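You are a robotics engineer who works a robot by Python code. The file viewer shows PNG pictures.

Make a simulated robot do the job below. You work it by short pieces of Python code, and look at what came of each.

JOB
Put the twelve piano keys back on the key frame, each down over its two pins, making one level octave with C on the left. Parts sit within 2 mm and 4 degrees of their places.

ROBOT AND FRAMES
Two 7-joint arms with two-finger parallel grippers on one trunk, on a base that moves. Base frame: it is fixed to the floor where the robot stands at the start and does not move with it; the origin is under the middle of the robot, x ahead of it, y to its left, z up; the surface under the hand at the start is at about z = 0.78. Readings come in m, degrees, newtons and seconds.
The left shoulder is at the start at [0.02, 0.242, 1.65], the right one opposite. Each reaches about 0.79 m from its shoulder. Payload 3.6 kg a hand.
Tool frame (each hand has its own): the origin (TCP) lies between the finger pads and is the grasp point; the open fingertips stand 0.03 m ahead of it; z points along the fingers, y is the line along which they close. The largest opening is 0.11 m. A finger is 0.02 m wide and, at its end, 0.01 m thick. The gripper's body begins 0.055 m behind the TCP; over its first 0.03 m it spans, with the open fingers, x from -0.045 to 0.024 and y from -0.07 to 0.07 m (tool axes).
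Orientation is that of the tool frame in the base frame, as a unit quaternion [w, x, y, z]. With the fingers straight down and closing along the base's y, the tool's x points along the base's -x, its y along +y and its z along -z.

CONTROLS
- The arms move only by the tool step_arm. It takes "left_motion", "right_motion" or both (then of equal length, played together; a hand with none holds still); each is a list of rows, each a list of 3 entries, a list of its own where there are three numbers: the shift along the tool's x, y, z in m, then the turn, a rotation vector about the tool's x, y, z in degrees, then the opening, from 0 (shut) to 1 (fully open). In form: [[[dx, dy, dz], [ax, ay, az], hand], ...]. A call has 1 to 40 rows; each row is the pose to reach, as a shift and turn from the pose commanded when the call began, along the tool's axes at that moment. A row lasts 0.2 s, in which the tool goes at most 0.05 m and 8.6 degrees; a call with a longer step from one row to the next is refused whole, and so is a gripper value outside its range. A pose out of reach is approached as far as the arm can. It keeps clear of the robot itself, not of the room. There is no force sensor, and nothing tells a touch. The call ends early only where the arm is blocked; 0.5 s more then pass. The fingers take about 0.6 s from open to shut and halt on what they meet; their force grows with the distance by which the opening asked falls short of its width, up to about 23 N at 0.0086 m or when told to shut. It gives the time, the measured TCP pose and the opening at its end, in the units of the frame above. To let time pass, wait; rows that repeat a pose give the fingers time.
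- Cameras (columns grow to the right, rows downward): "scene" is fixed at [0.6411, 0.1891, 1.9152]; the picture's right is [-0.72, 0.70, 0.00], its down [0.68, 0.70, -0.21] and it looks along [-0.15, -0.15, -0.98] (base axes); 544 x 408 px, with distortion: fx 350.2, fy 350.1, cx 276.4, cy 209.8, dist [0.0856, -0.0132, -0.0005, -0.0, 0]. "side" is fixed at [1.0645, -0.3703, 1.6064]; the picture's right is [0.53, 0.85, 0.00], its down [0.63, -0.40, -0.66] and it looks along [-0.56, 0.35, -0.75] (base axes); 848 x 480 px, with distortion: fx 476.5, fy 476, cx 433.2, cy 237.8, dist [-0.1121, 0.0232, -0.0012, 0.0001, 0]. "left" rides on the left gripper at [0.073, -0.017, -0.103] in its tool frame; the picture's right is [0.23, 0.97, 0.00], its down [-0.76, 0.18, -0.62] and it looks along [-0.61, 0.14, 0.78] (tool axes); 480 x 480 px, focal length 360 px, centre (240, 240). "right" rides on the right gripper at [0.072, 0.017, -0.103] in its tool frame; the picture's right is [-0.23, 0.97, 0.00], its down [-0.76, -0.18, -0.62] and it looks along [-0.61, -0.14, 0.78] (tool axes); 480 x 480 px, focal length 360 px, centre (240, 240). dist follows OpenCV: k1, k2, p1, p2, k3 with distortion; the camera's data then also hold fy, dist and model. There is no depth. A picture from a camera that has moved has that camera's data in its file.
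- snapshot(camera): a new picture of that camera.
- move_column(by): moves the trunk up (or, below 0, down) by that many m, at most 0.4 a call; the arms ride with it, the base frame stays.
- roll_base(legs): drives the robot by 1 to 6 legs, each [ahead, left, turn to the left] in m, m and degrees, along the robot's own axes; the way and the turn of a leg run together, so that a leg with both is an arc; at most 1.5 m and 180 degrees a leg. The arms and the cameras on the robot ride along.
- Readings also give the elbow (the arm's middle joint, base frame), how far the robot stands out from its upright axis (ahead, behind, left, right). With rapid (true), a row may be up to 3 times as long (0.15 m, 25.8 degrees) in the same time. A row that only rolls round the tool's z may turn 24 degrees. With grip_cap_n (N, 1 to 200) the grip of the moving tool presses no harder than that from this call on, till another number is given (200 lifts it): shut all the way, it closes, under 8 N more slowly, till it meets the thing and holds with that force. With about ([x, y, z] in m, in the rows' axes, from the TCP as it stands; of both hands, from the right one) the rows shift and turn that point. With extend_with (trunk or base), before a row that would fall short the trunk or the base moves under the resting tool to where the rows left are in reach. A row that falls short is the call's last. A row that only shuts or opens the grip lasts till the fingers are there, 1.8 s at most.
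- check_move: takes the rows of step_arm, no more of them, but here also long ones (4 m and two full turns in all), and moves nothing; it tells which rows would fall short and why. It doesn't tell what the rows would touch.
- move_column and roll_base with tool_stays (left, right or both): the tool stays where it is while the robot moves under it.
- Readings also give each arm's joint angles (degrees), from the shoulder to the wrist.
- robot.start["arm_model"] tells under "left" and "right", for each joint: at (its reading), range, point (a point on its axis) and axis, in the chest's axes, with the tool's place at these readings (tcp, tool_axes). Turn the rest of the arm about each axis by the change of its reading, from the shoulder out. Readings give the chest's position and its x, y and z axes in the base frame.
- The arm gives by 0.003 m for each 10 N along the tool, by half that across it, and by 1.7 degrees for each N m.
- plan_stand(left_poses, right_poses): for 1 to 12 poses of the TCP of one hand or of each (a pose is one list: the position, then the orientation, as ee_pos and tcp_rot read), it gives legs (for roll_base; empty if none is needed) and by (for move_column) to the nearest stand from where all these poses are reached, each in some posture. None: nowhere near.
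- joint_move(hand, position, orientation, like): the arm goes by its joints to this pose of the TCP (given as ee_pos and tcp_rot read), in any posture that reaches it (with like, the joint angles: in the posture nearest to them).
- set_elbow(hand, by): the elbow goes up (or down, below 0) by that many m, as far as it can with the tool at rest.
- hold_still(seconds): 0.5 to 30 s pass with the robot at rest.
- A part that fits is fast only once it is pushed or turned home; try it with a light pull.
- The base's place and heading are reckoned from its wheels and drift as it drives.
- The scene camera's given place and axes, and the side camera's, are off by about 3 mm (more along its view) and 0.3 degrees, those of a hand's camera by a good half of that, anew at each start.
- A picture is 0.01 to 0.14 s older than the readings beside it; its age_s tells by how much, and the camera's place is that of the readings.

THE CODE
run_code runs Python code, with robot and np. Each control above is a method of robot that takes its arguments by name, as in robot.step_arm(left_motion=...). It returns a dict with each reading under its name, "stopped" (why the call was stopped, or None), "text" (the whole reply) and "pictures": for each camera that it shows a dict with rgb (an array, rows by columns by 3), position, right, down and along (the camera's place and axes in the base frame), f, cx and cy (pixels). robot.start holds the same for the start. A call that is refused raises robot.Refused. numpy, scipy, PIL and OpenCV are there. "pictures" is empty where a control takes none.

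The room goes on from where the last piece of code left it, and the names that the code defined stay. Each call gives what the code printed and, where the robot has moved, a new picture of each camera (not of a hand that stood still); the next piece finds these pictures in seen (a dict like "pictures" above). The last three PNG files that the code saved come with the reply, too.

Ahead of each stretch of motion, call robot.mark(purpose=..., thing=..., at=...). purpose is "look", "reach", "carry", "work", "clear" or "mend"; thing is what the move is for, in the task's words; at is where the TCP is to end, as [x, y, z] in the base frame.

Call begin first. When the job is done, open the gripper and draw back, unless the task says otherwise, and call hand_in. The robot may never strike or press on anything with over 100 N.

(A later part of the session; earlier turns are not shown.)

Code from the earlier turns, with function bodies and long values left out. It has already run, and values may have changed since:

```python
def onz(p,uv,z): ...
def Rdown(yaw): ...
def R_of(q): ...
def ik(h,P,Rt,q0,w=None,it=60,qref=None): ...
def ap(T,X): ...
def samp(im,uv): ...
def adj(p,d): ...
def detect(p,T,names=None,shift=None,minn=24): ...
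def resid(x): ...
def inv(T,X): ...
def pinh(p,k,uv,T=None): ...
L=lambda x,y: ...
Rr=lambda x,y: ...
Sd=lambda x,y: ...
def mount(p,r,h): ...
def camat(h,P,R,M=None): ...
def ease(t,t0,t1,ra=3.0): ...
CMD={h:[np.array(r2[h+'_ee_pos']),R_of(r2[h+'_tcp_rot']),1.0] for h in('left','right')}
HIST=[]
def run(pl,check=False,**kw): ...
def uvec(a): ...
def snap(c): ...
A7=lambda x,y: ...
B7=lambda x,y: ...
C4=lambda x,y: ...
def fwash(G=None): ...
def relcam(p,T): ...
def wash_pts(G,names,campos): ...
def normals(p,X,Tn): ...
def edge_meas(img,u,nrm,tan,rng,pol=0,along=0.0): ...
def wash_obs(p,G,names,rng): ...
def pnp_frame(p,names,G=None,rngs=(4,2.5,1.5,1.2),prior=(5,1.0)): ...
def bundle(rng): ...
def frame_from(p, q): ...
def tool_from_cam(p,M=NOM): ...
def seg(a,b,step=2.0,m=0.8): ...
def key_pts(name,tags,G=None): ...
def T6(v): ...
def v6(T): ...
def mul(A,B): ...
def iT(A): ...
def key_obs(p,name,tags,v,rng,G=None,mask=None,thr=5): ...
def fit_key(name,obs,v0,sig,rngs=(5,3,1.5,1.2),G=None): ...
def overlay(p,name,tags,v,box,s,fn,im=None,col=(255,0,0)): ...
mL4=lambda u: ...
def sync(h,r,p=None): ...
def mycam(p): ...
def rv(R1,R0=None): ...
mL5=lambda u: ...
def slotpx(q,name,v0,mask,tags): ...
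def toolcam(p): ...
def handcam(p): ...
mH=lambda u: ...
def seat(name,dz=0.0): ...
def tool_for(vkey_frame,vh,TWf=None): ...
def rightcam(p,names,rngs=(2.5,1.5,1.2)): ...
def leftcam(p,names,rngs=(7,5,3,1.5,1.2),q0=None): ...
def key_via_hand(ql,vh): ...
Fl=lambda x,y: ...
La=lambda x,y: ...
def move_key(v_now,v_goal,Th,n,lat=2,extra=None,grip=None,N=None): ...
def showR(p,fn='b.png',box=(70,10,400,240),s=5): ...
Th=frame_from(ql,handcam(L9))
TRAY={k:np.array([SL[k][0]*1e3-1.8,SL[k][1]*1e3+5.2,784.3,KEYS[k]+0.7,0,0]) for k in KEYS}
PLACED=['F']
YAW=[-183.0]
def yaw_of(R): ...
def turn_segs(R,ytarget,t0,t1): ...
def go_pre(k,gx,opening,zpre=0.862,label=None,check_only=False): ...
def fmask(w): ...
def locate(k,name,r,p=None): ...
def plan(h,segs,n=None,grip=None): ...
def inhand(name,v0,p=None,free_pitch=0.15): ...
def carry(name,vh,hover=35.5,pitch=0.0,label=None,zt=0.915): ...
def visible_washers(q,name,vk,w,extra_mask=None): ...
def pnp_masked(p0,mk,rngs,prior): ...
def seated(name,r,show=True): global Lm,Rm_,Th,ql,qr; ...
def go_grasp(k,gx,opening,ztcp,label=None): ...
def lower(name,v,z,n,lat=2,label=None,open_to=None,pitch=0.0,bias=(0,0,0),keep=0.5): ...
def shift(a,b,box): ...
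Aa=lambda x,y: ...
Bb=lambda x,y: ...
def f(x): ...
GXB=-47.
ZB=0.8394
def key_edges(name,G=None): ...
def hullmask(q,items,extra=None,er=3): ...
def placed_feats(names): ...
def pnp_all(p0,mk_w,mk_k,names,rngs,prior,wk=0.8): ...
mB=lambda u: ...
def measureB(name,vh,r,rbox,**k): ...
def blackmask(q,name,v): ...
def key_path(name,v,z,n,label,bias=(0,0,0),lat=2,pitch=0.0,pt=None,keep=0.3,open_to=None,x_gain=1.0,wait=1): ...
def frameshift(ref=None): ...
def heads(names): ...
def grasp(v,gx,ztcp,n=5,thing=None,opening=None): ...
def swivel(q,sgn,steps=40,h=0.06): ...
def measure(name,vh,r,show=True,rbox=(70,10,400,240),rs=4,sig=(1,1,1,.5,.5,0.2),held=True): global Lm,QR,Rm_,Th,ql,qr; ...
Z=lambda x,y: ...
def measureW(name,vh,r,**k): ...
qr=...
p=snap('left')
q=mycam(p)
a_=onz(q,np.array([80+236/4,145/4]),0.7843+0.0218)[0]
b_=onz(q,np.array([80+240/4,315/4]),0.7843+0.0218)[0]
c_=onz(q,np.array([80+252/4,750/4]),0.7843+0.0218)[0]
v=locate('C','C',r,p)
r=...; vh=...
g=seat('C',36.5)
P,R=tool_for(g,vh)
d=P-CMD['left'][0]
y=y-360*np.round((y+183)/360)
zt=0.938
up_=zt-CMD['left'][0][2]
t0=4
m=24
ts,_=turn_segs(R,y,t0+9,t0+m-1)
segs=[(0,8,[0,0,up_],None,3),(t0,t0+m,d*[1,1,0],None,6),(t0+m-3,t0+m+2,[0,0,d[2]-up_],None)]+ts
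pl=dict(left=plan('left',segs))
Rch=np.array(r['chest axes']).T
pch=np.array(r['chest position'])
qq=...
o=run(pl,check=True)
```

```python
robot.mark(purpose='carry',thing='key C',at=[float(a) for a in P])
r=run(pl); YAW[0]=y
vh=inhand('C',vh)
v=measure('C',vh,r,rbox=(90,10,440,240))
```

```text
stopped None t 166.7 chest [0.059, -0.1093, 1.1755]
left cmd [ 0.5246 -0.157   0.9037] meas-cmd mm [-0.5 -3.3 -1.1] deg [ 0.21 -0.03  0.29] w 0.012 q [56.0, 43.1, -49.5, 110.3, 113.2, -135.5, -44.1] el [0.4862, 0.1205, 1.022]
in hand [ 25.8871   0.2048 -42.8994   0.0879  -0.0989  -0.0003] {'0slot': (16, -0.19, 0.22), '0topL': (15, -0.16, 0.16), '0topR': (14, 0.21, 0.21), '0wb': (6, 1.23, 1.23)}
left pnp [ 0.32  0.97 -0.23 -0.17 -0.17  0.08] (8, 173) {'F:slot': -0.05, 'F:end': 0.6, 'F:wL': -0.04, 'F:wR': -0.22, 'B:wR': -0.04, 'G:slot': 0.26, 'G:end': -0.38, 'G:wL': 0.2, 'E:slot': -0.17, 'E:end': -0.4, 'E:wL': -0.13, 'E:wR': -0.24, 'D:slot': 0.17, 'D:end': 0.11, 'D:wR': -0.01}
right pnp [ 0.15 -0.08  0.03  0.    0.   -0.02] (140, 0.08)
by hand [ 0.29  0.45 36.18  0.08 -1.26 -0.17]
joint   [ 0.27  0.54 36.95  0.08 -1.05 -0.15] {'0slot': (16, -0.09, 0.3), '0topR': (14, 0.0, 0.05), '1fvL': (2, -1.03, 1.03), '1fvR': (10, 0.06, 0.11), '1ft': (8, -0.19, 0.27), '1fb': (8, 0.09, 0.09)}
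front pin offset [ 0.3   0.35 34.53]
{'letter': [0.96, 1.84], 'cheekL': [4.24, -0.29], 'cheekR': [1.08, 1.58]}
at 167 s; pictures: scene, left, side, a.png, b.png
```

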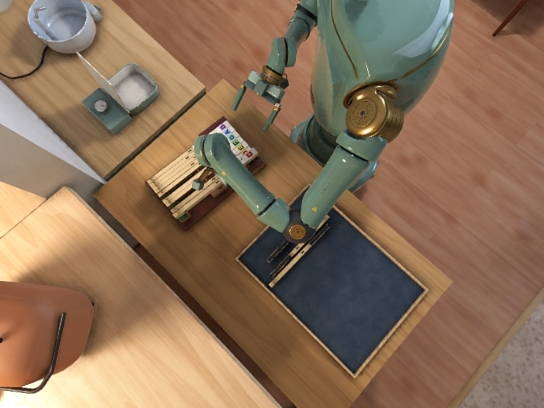

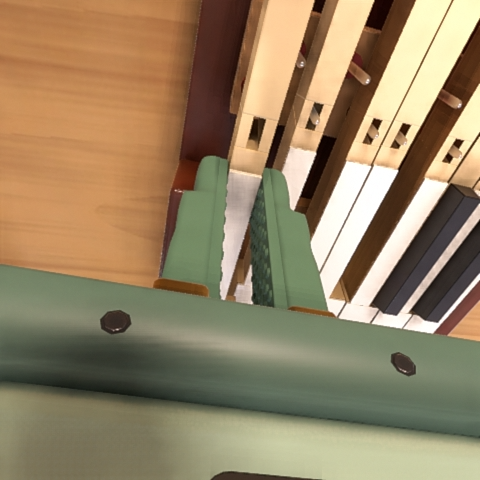

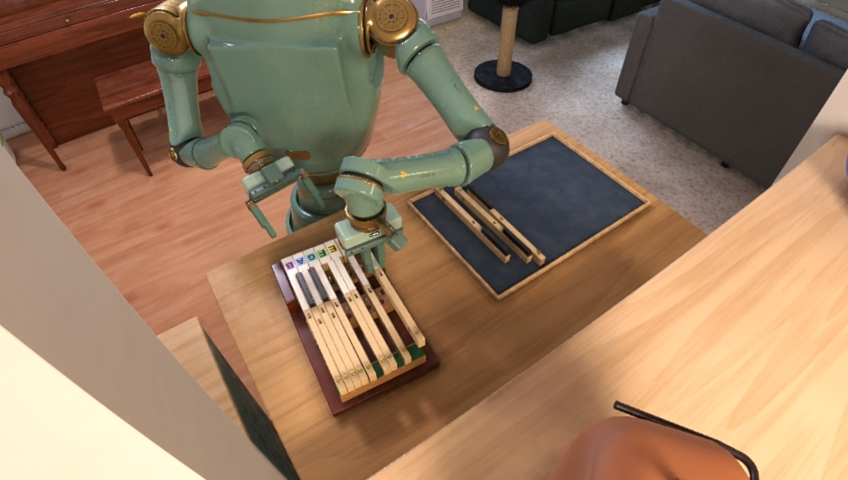

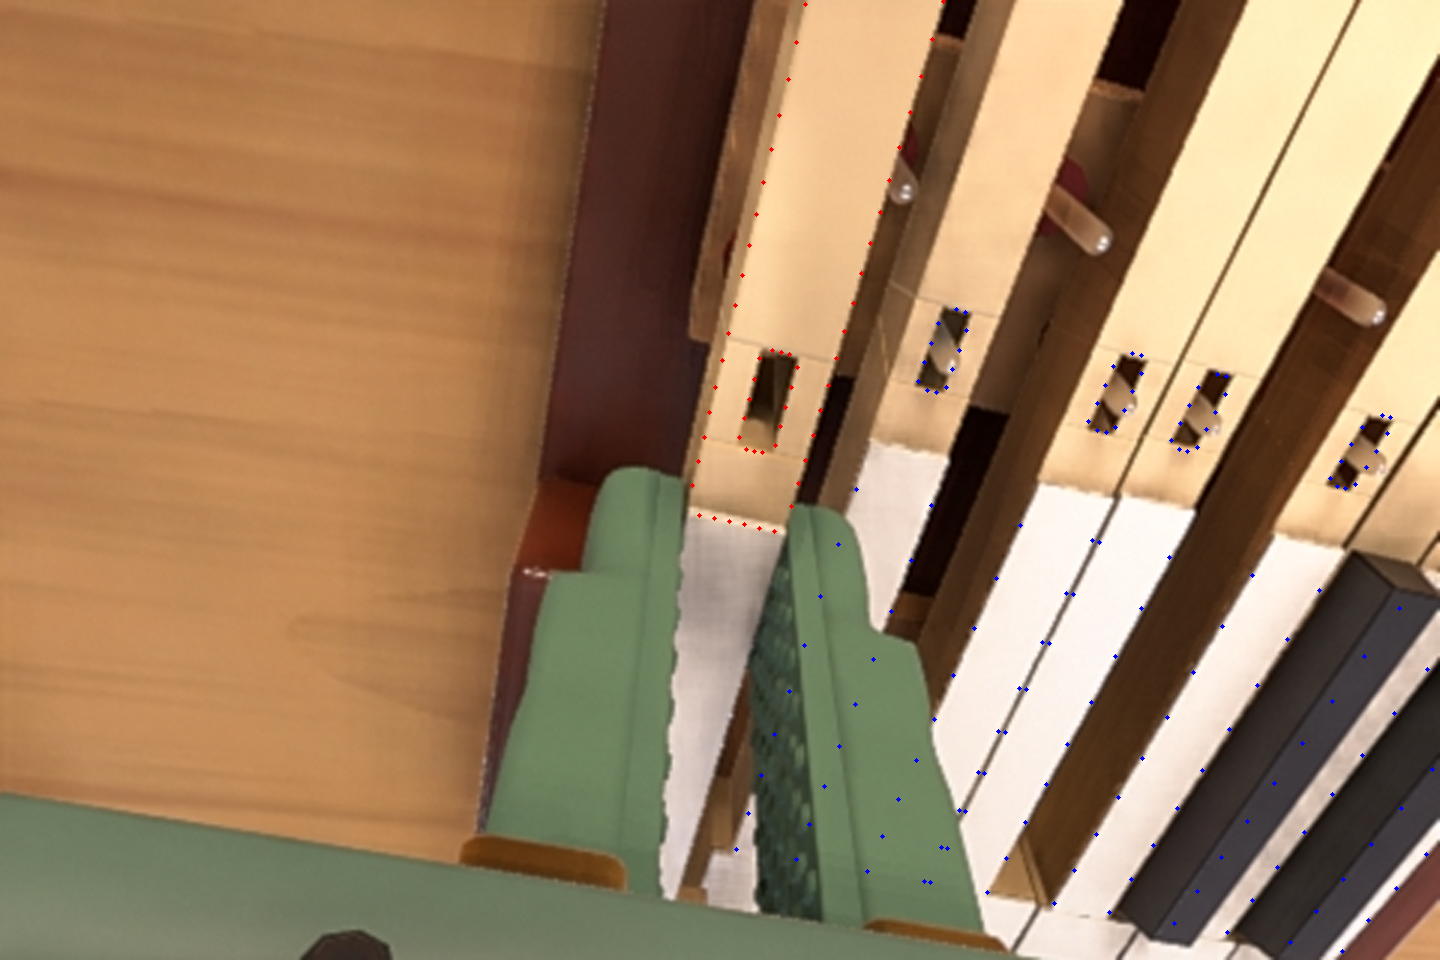

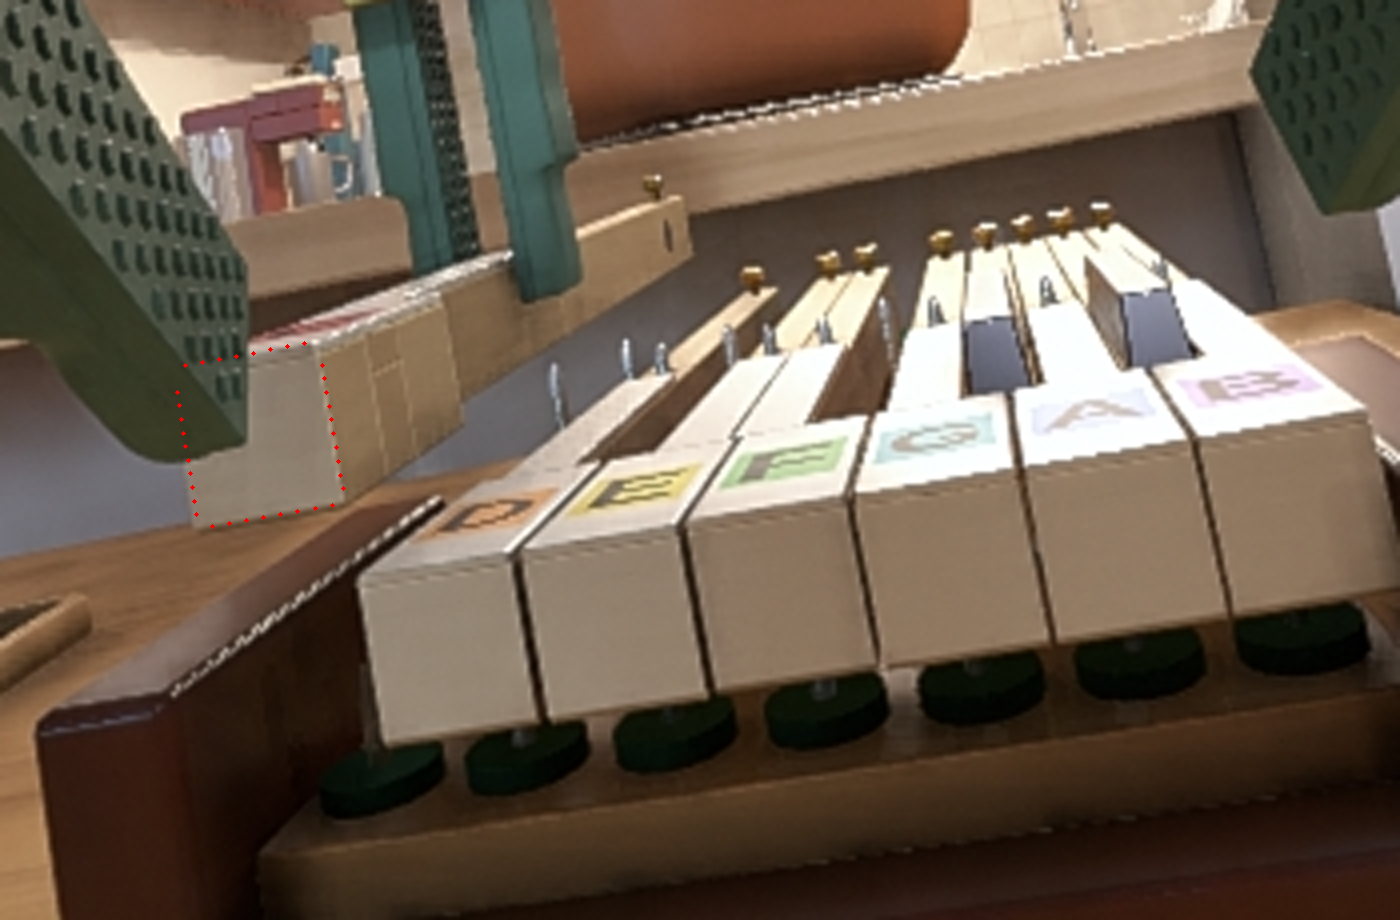

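```python
vh=v6(mul(iT(Th),T6(v))); r=key_path('C',v,27,4,'key C',bias=(0,0.15,-0.05),pitch=-0.8,keep=0.5); v=measure('C',vh,r,rbox=(90,10,440,240))
```

```text
change [-0.27 -0.39 -9.95 -0.13  0.25  0.08]
stopped None t 167.8 chest [0.059, -0.1093, 1.1755]
left cmd [ 0.5245 -0.1573  0.8938] meas-cmd mm [-2.9 -2.6 -2.3] deg [ 0.13 -0.16 -0.16] w 0.012 q [54.4, 42.5, -49.0, 109.9, 111.0, -134.5, -45.9] el [0.4862, 0.1211, 1.0174]
left pnp [-0.54  0.84  0.53 -0.32 -0.32 -0.26] (14, 164) {'F:slot': -0.04, 'F:end': 0.58, 'F:wL': -0.05, 'F:wR': -0.26, 'G:slot': 0.26, 'G:end': -0.39, 'G:wL': 0.14, 'E:slot': -0.14, 'E:end': -0.4, 'E:wL': -0.11, 'E:wR': -0.21, 'D:slot': 0.22, 'D:end': 0.07, 'D:wR': -0.01}
right pnp [ 0.03 -0.06 -0.03  0.01  0.   -0.01] (139, 0.1)
by hand [-0.63 -0.05 27.69 -0.39 -0.94 -0.22]
joint   [-0.77 -0.08 27.31 -0.46 -0.93 -0.16] {'0slot': (16, -0.1, 0.27), '0topR': (14, 0.06, 0.07), '1fvL': (10, -0.94, 0.94), '1fvR': (10, 0.27, 0.27), '1ft': (4, -0.01, 0.04), '1fb': (8, 0.05, 0.1)}
front pin offset [-0.79  1.   25.17]
{'letter': [0.99, 2.12], 'cheekL': [4.38, 0.48], 'cheekR': [1.08, 1.78]}
at 168 s; pictures: scene, left, side, a.png, b.png
```

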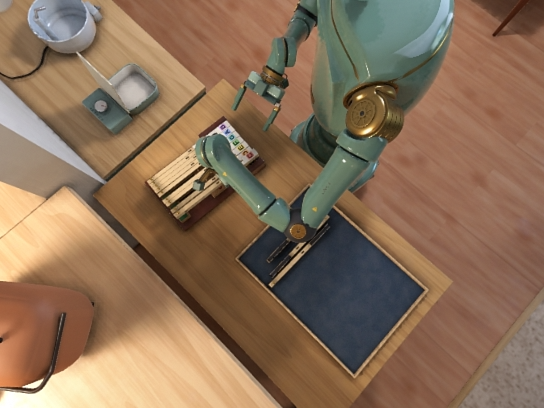

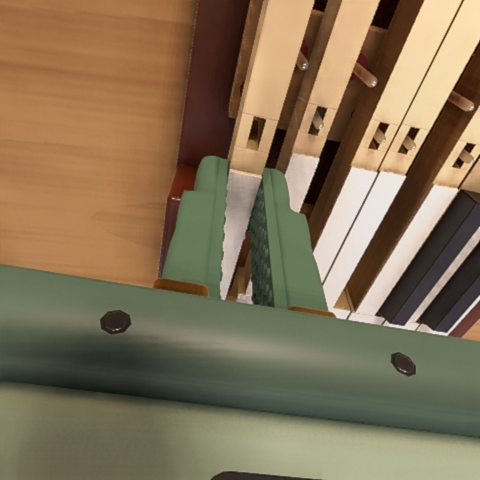

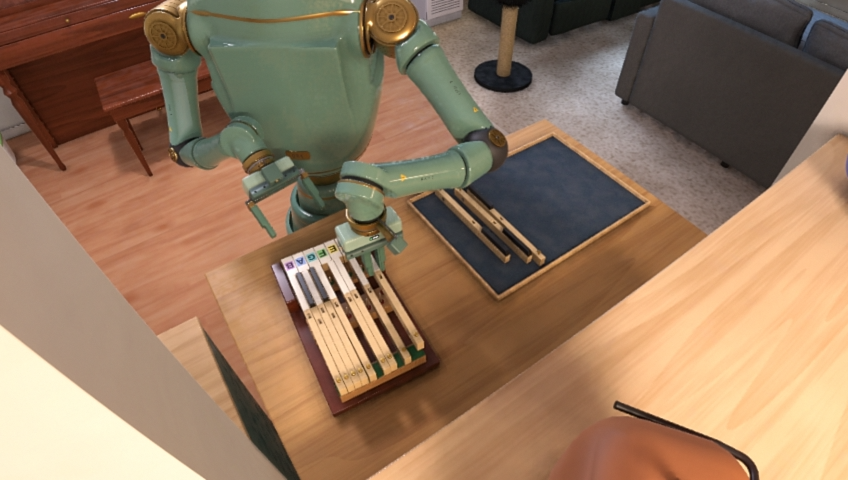

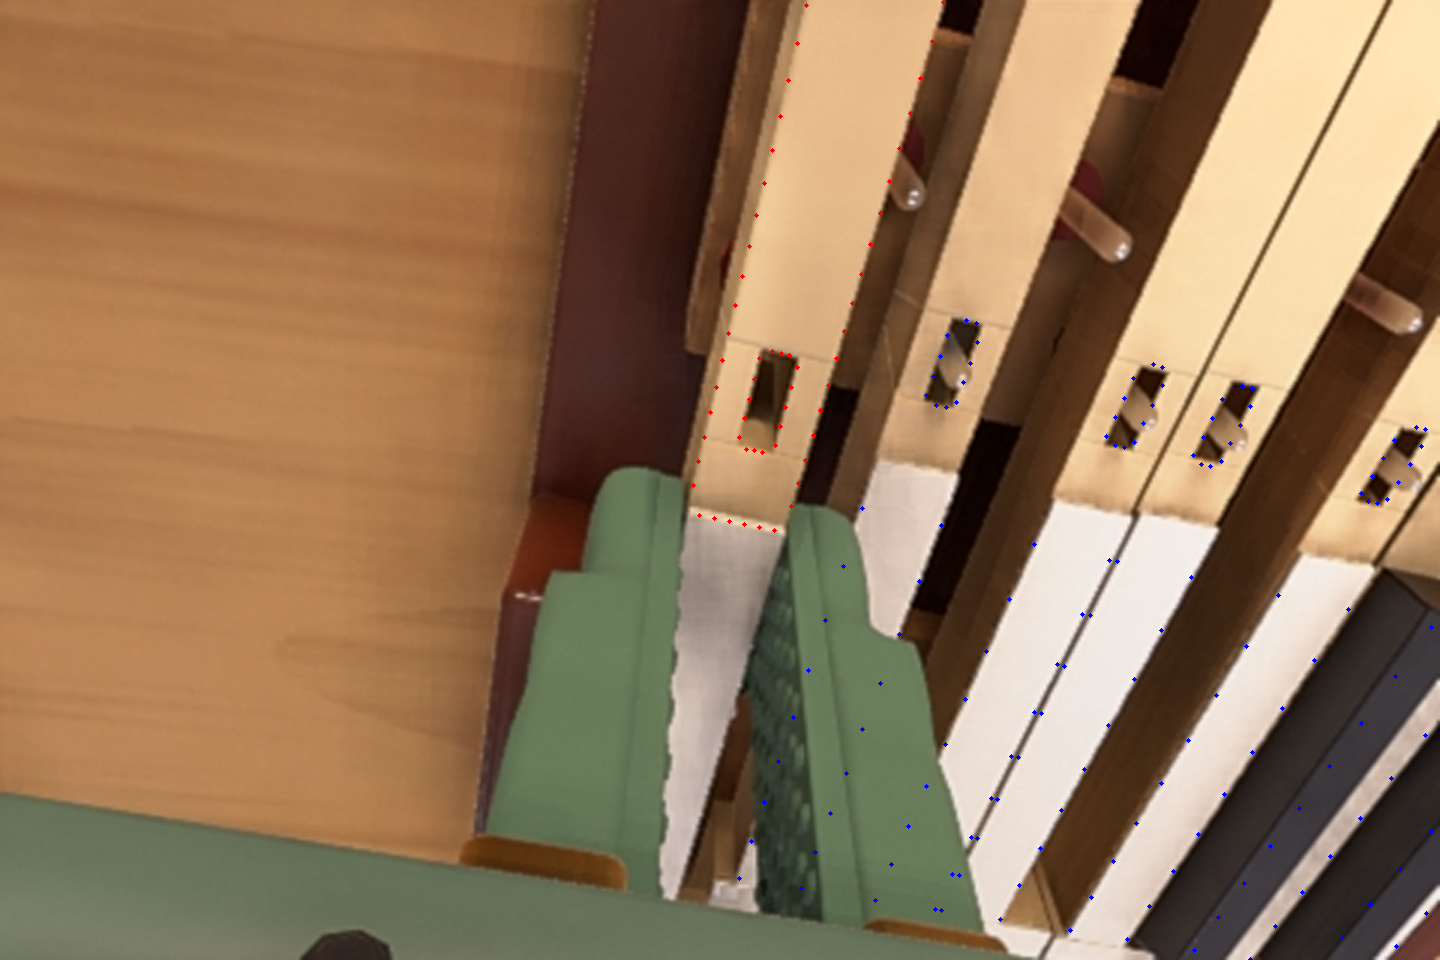

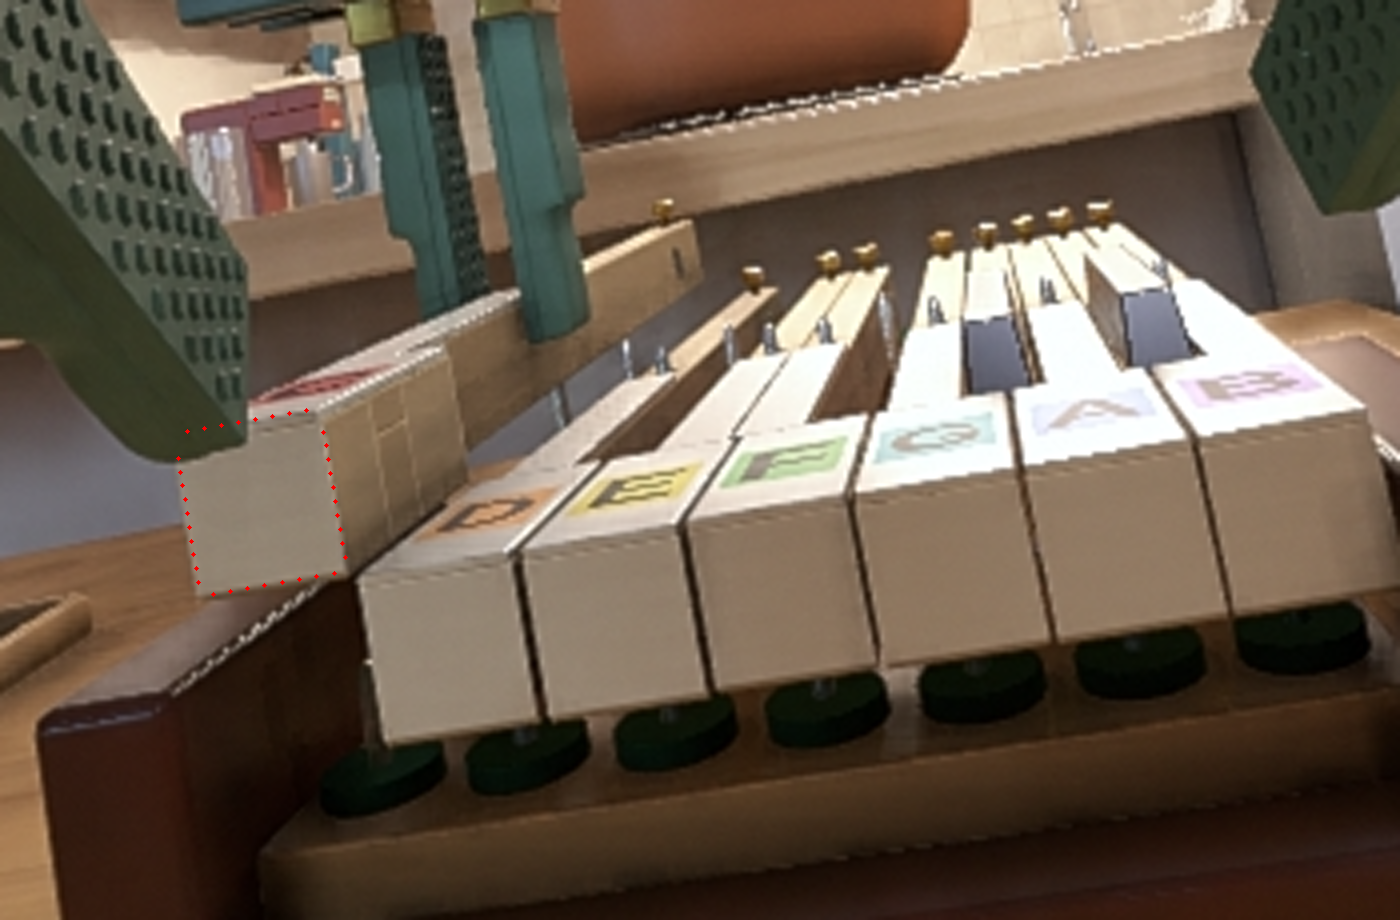

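```python
r=key_path('C',v,0.8,8,'key C',bias=(0,0.1,-0.12),lat=3,pt=(4,8),keep=0.5,open_to=15.8,x_gain=0.8); v=measure('C',vh,r,held=False,sig=(1,1,1,.5,.5,.5),rbox=(90,10,440,240))
heads(['C','D','E','F','G','A','B'])
```

```text
change [  0.62   0.18 -26.51   0.34   0.93   0.08]
stopped None t 170.4 chest [0.0589, -0.1092, 1.1755]
left cmd [ 0.5257 -0.1574  0.8678] meas-cmd mm [ 0.4 -2.1 -2. ] deg [0.26 0.17 0.07] w 0.0162 q [50.7, 41.0, -47.7, 106.7, 106.1, -131.6, -50.4] el [0.4771, 0.1169, 1.0014]
left pnp [ 1.4   1.24 -0.74 -0.18  0.18 -0.48] (18, 121) {'F:slot': 0.13, 'F:end': 0.11, 'F:wL': 0.09, 'F:wR': -0.23, 'G:wL': 0.05, 'E:slot': -0.04, 'E:wL': 0.1, 'E:end': -0.71, 'E:wR': -0.14, 'D:slot': 0.01, 'D:end': -0.07}
right pnp [ 0.04  0.02  0.03  0.    0.01 -0.01] (137, 0.09)
joint   [ 0.22  0.67  0.51 -0.16 -0.17  0.02] {'0slot': (16, -0.23, 0.35), '0topR': (15, 0.11, 0.14), '1fvL': (10, -0.4, 0.4), '1fvR': (10, 0.38, 0.38), '1ft': (8, 0.29, 0.85), '1fb': (8, -0.06, 0.09)}
front pin offset [0.21 1.04 0.12]
{'letter': [0.83, 2.06], 'cheekL': [3.46, -1.62], 'cheekR': [0.93, 1.67]}
head fronts {'C': [-0.09, -0.51, 0.15], 'D': [-0.26, 0.3, 0.48], 'E': [-0.22, 0.1, 0.49], 'F': [-0.07, -0.32, 0.65], 'G': [-0.34, -0.42, 0.34], 'A': [-0.3, -0.58, 0.29], 'B': [-0.19, -0.5, 0.31]}
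at 170 s; pictures: scene, left, side, a.png, b.png
```

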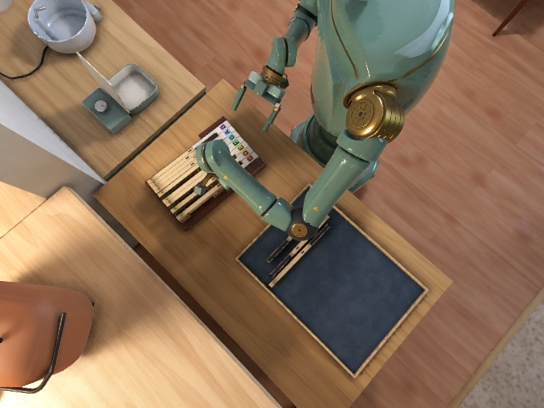

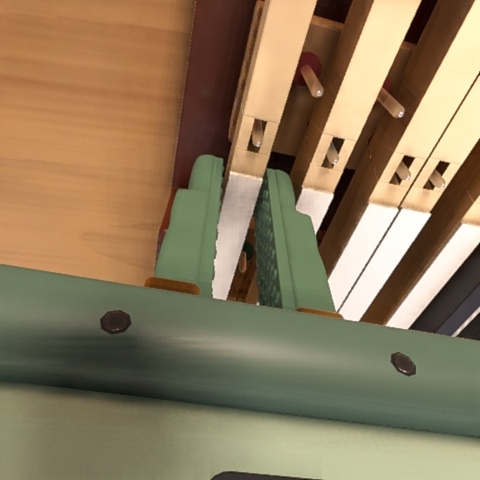

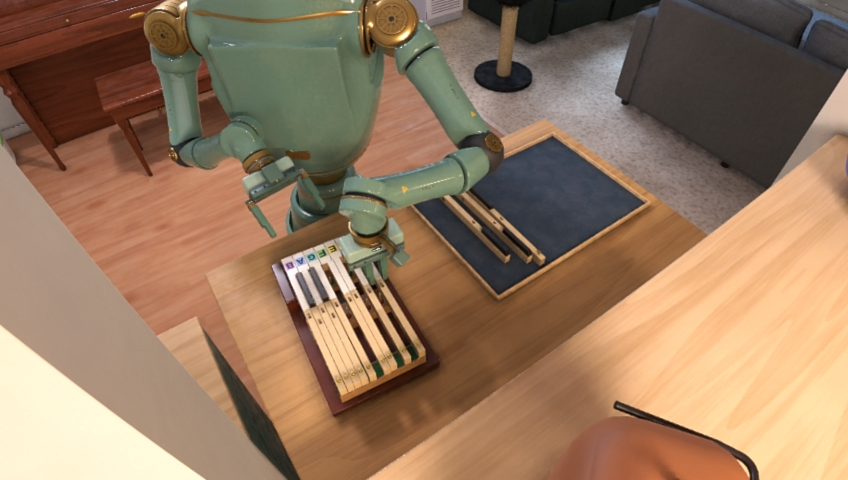

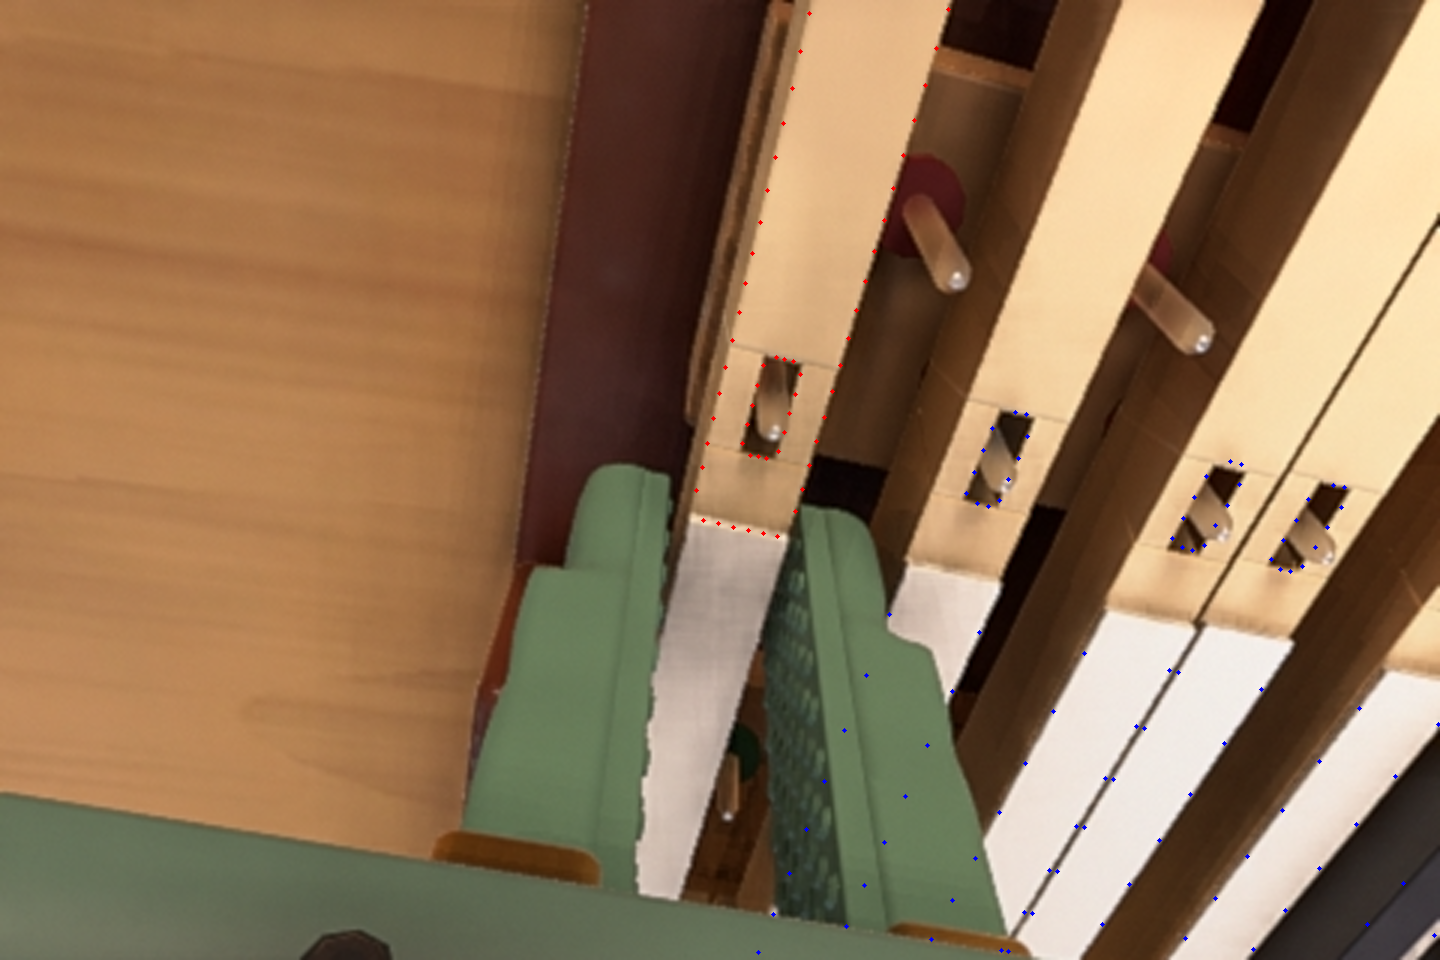

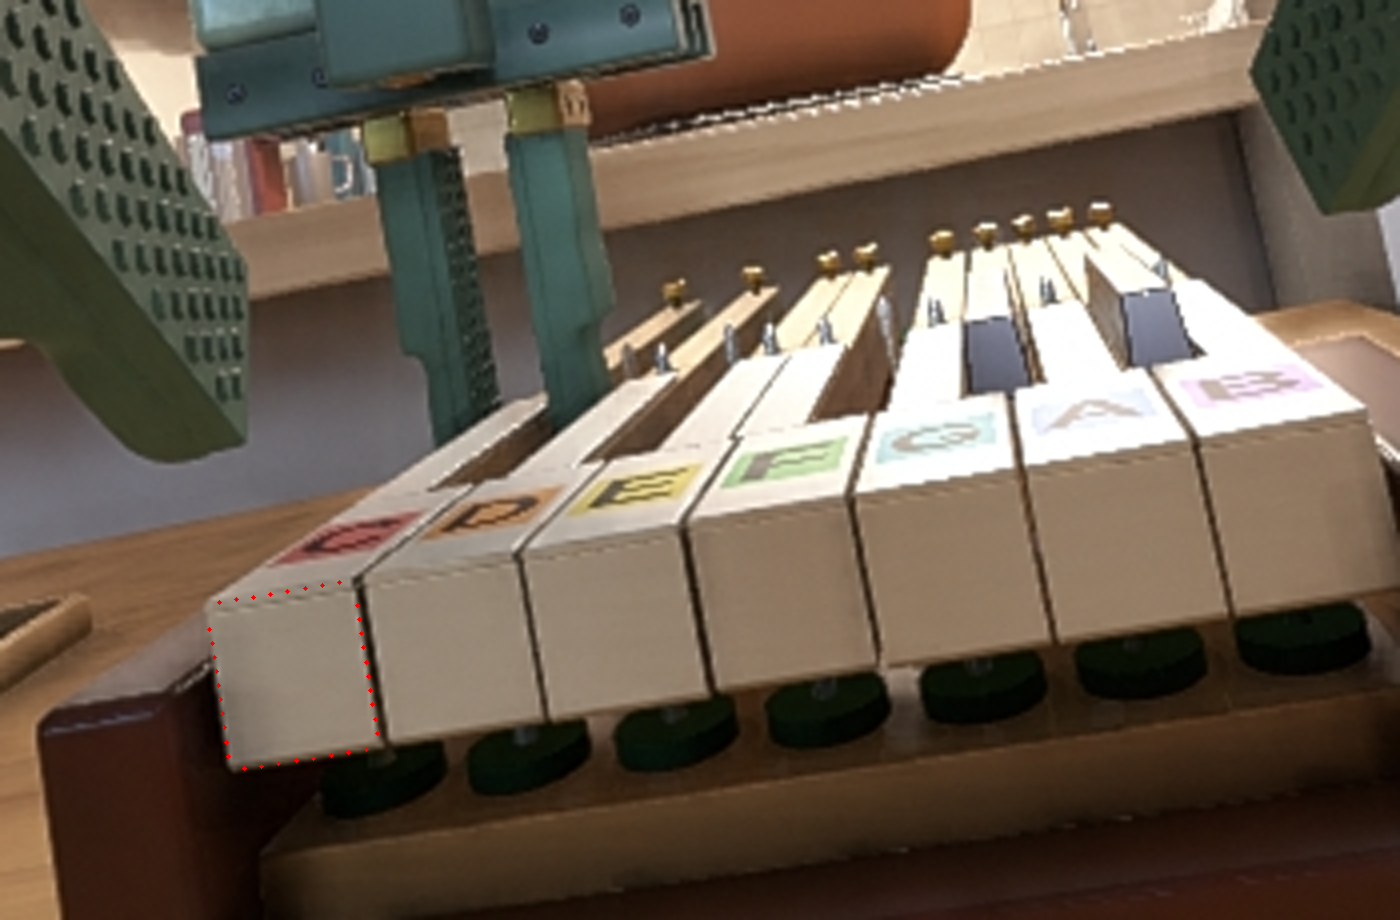

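```python
PLACED.append('C'); QR=qr
print(YAW, GXB, ZB)
r=go_pre('k2',GXB,21,zpre=0.868,label='black key for F#')
if r is not None: v=locate('k2','F#',r)
```

```text
[np.float64(-183.14616682059636)] -47.0 0.8394
every row is in reach
stopped None t 176.6 chest [0.0588, -0.109, 1.1758]
left cmd [0.5236 0.1151 0.868 ] meas-cmd mm [-1.1 -2.5 -2.1] deg [0.11 0.23 0.11] w 0.0216 q [35.9, 100.4, -58.5, 124.9, 98.5, -69.8, 88.4] el [0.3997, 0.3267, 1.2103]
located [479.858  113.3363 784.3009 182.4192   0.0005  -0.0001] vs expected [3.19 0.09 0.12] {'0slot': (16, 0.06, 0.14), '0topL': (15, -0.33, 0.33), '0topR': (16, 0.52, 0.52), '0bb': (6, -0.64, 0.64)}
at 177 s; pictures: scene, left, side, a.png
```

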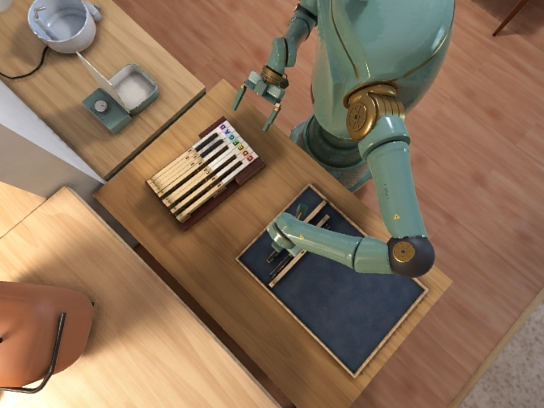

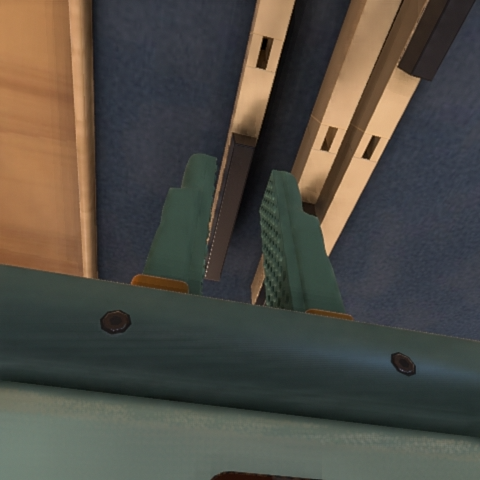

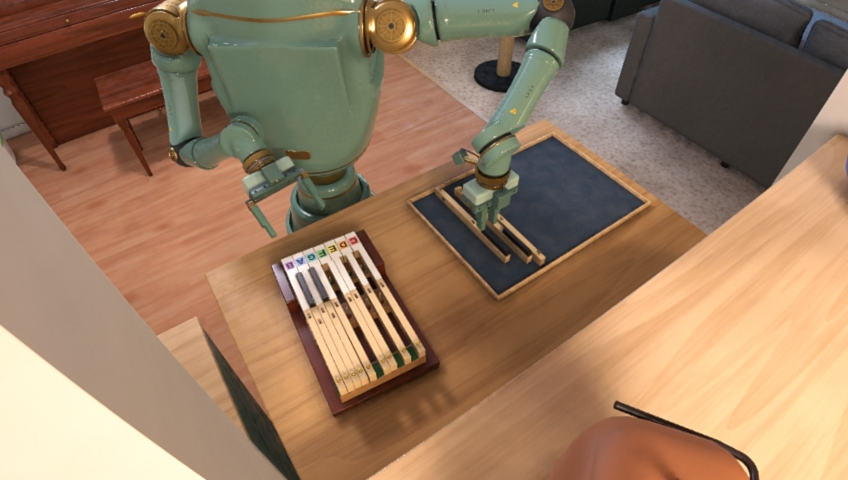

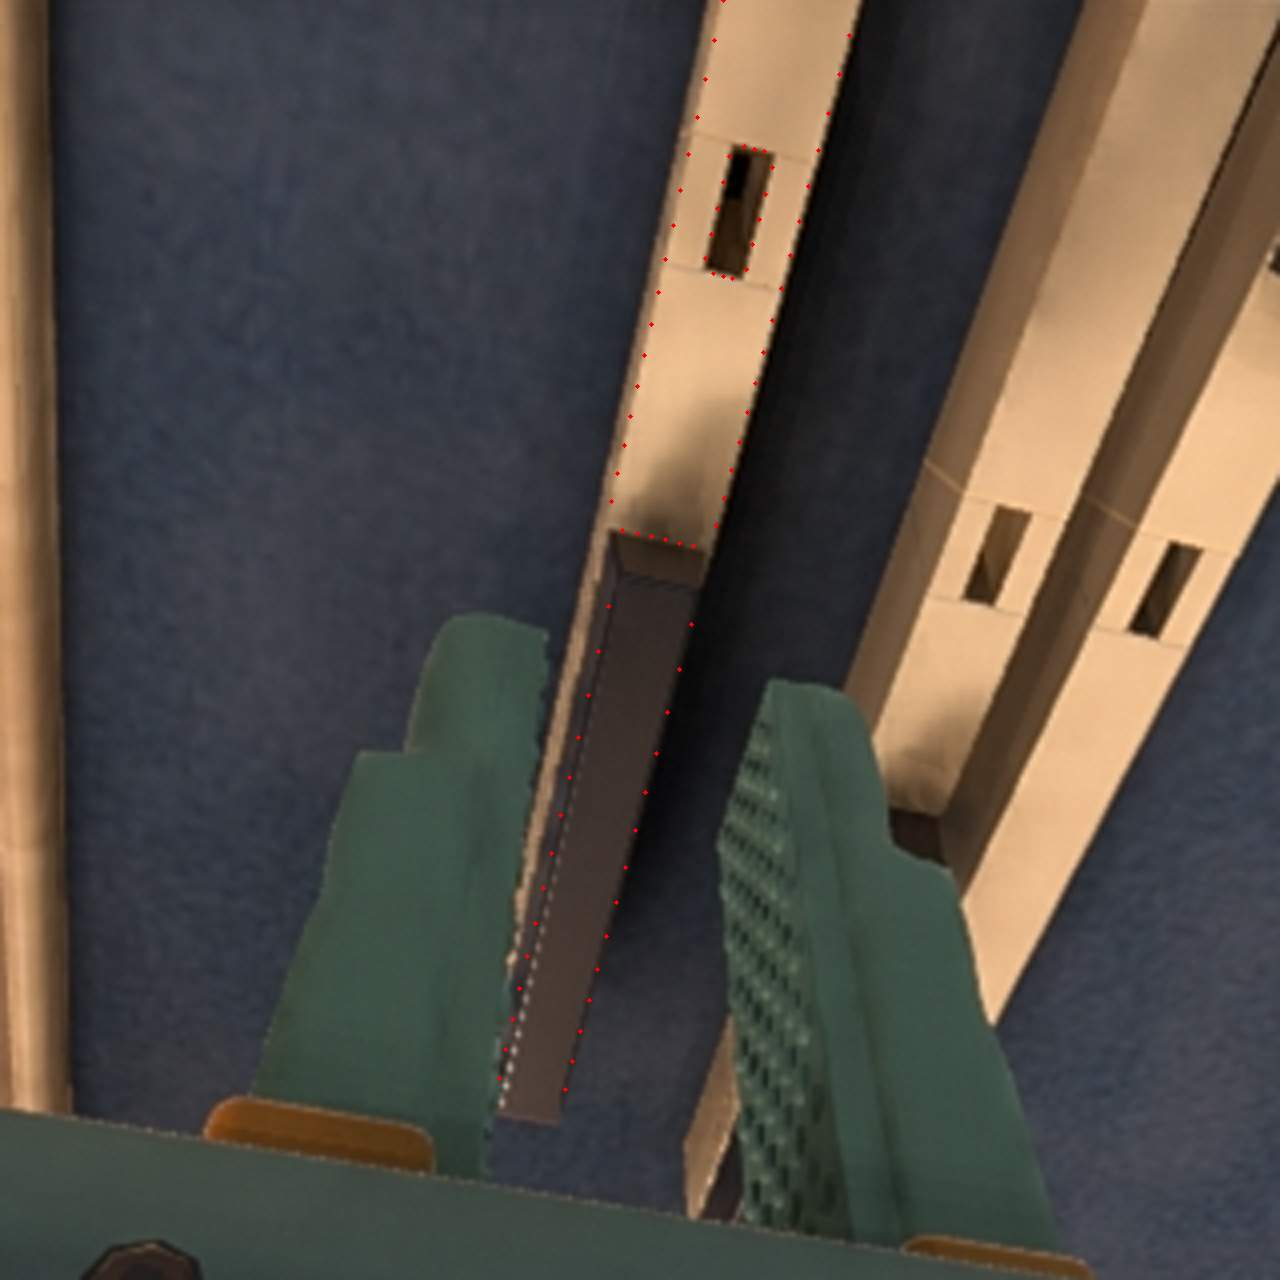

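```python
p=snap('left'); q=mycam(p); mk=fmask(r['left_width']*1e3)
for k in ('k3','k4'):
    best=None
    for dx in np.arange(-6,6.1,1.5):
        for dy in np.arange(-3,3.1,1):
            v0=TRAY[k]+[dx,dy,0,0,0,0]; X,Tn,I=key_pts('F#',['slot']); T=T6(v0); u,n,t=normals(q,ap(T,X),Tn@T[0].T)
            d,st=edge_meas(p['rgb'].astype(np.float32),u,n,t,1.5); sc_=np.minimum(st,60).sum()
            if best is None or sc_>best[0]: best=(sc_,v0)
    vv,info=fit_key('F#',[(q,['slot','topL','topR'],mk)],best[1],[5,5,0.01,0.5,.01,.01],rngs=(2,1.5,1.2))
    print(k,vv,np.round(vv-TRAY[k],2),info)
    c=overlay(q,'F#',['slot','topL','topR','bb','btL','btR'],vv,(240,0,480,320),4,'b.png' if k=='k3' else 'c.png')
    globals()['v_'+k]=vv
r=grasp(v,GXB,ZB-0.0005,n=5,thing='black key for F#')
vh=inhand('F#',[47,0,-54.8,0,0,0])
```

```text
k3 [506.3779 153.6071 784.3009 182.6818  -0.0002  -0.0001] [ 3.14  1.46  0.    0.17 -0.   -0.  ] {'0slot': (16, -0.06, 0.16), '0topL': (22, -0.24, 0.24), '0topR': (26, 0.26, 0.26)}
k4 [504.9405 174.572  784.3012   1.9823  -0.0001  -0.0003] [3.15 1.62 0.   0.27 0.   0.  ] {'0slot': (16, 0.03, 0.23), '0topL': (26, -0.28, 0.28), '0topR': (22, 0.34, 0.34)}
shift [  3.2   0.2 -29.1] [ 0.   -0.    0.12]
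every row is in reach
stopped None t 178.4 chest [0.0588, -0.109, 1.1758]
left cmd [0.5268 0.1153 0.8389] meas-cmd mm [-0.8 -2.  -1.3] deg [ 0.22  0.23 -0.01] w 0.0104 q [34.0, 96.6, -60.2, 121.4, 94.1, -67.4, 87.9] el [0.4103, 0.3216, 1.1905]
in hand [ 47.7647   0.2158 -54.7994   0.5961   0.0045  -0.0002] {'0slot': (16, -0.05, 0.08), '0topL': (15, -0.46, 0.46), '0topR': (16, 0.47, 0.47), '0bb': (5, -0.0, 0.08)}
at 178 s; pictures: scene, left, side, b.png, c.png
```

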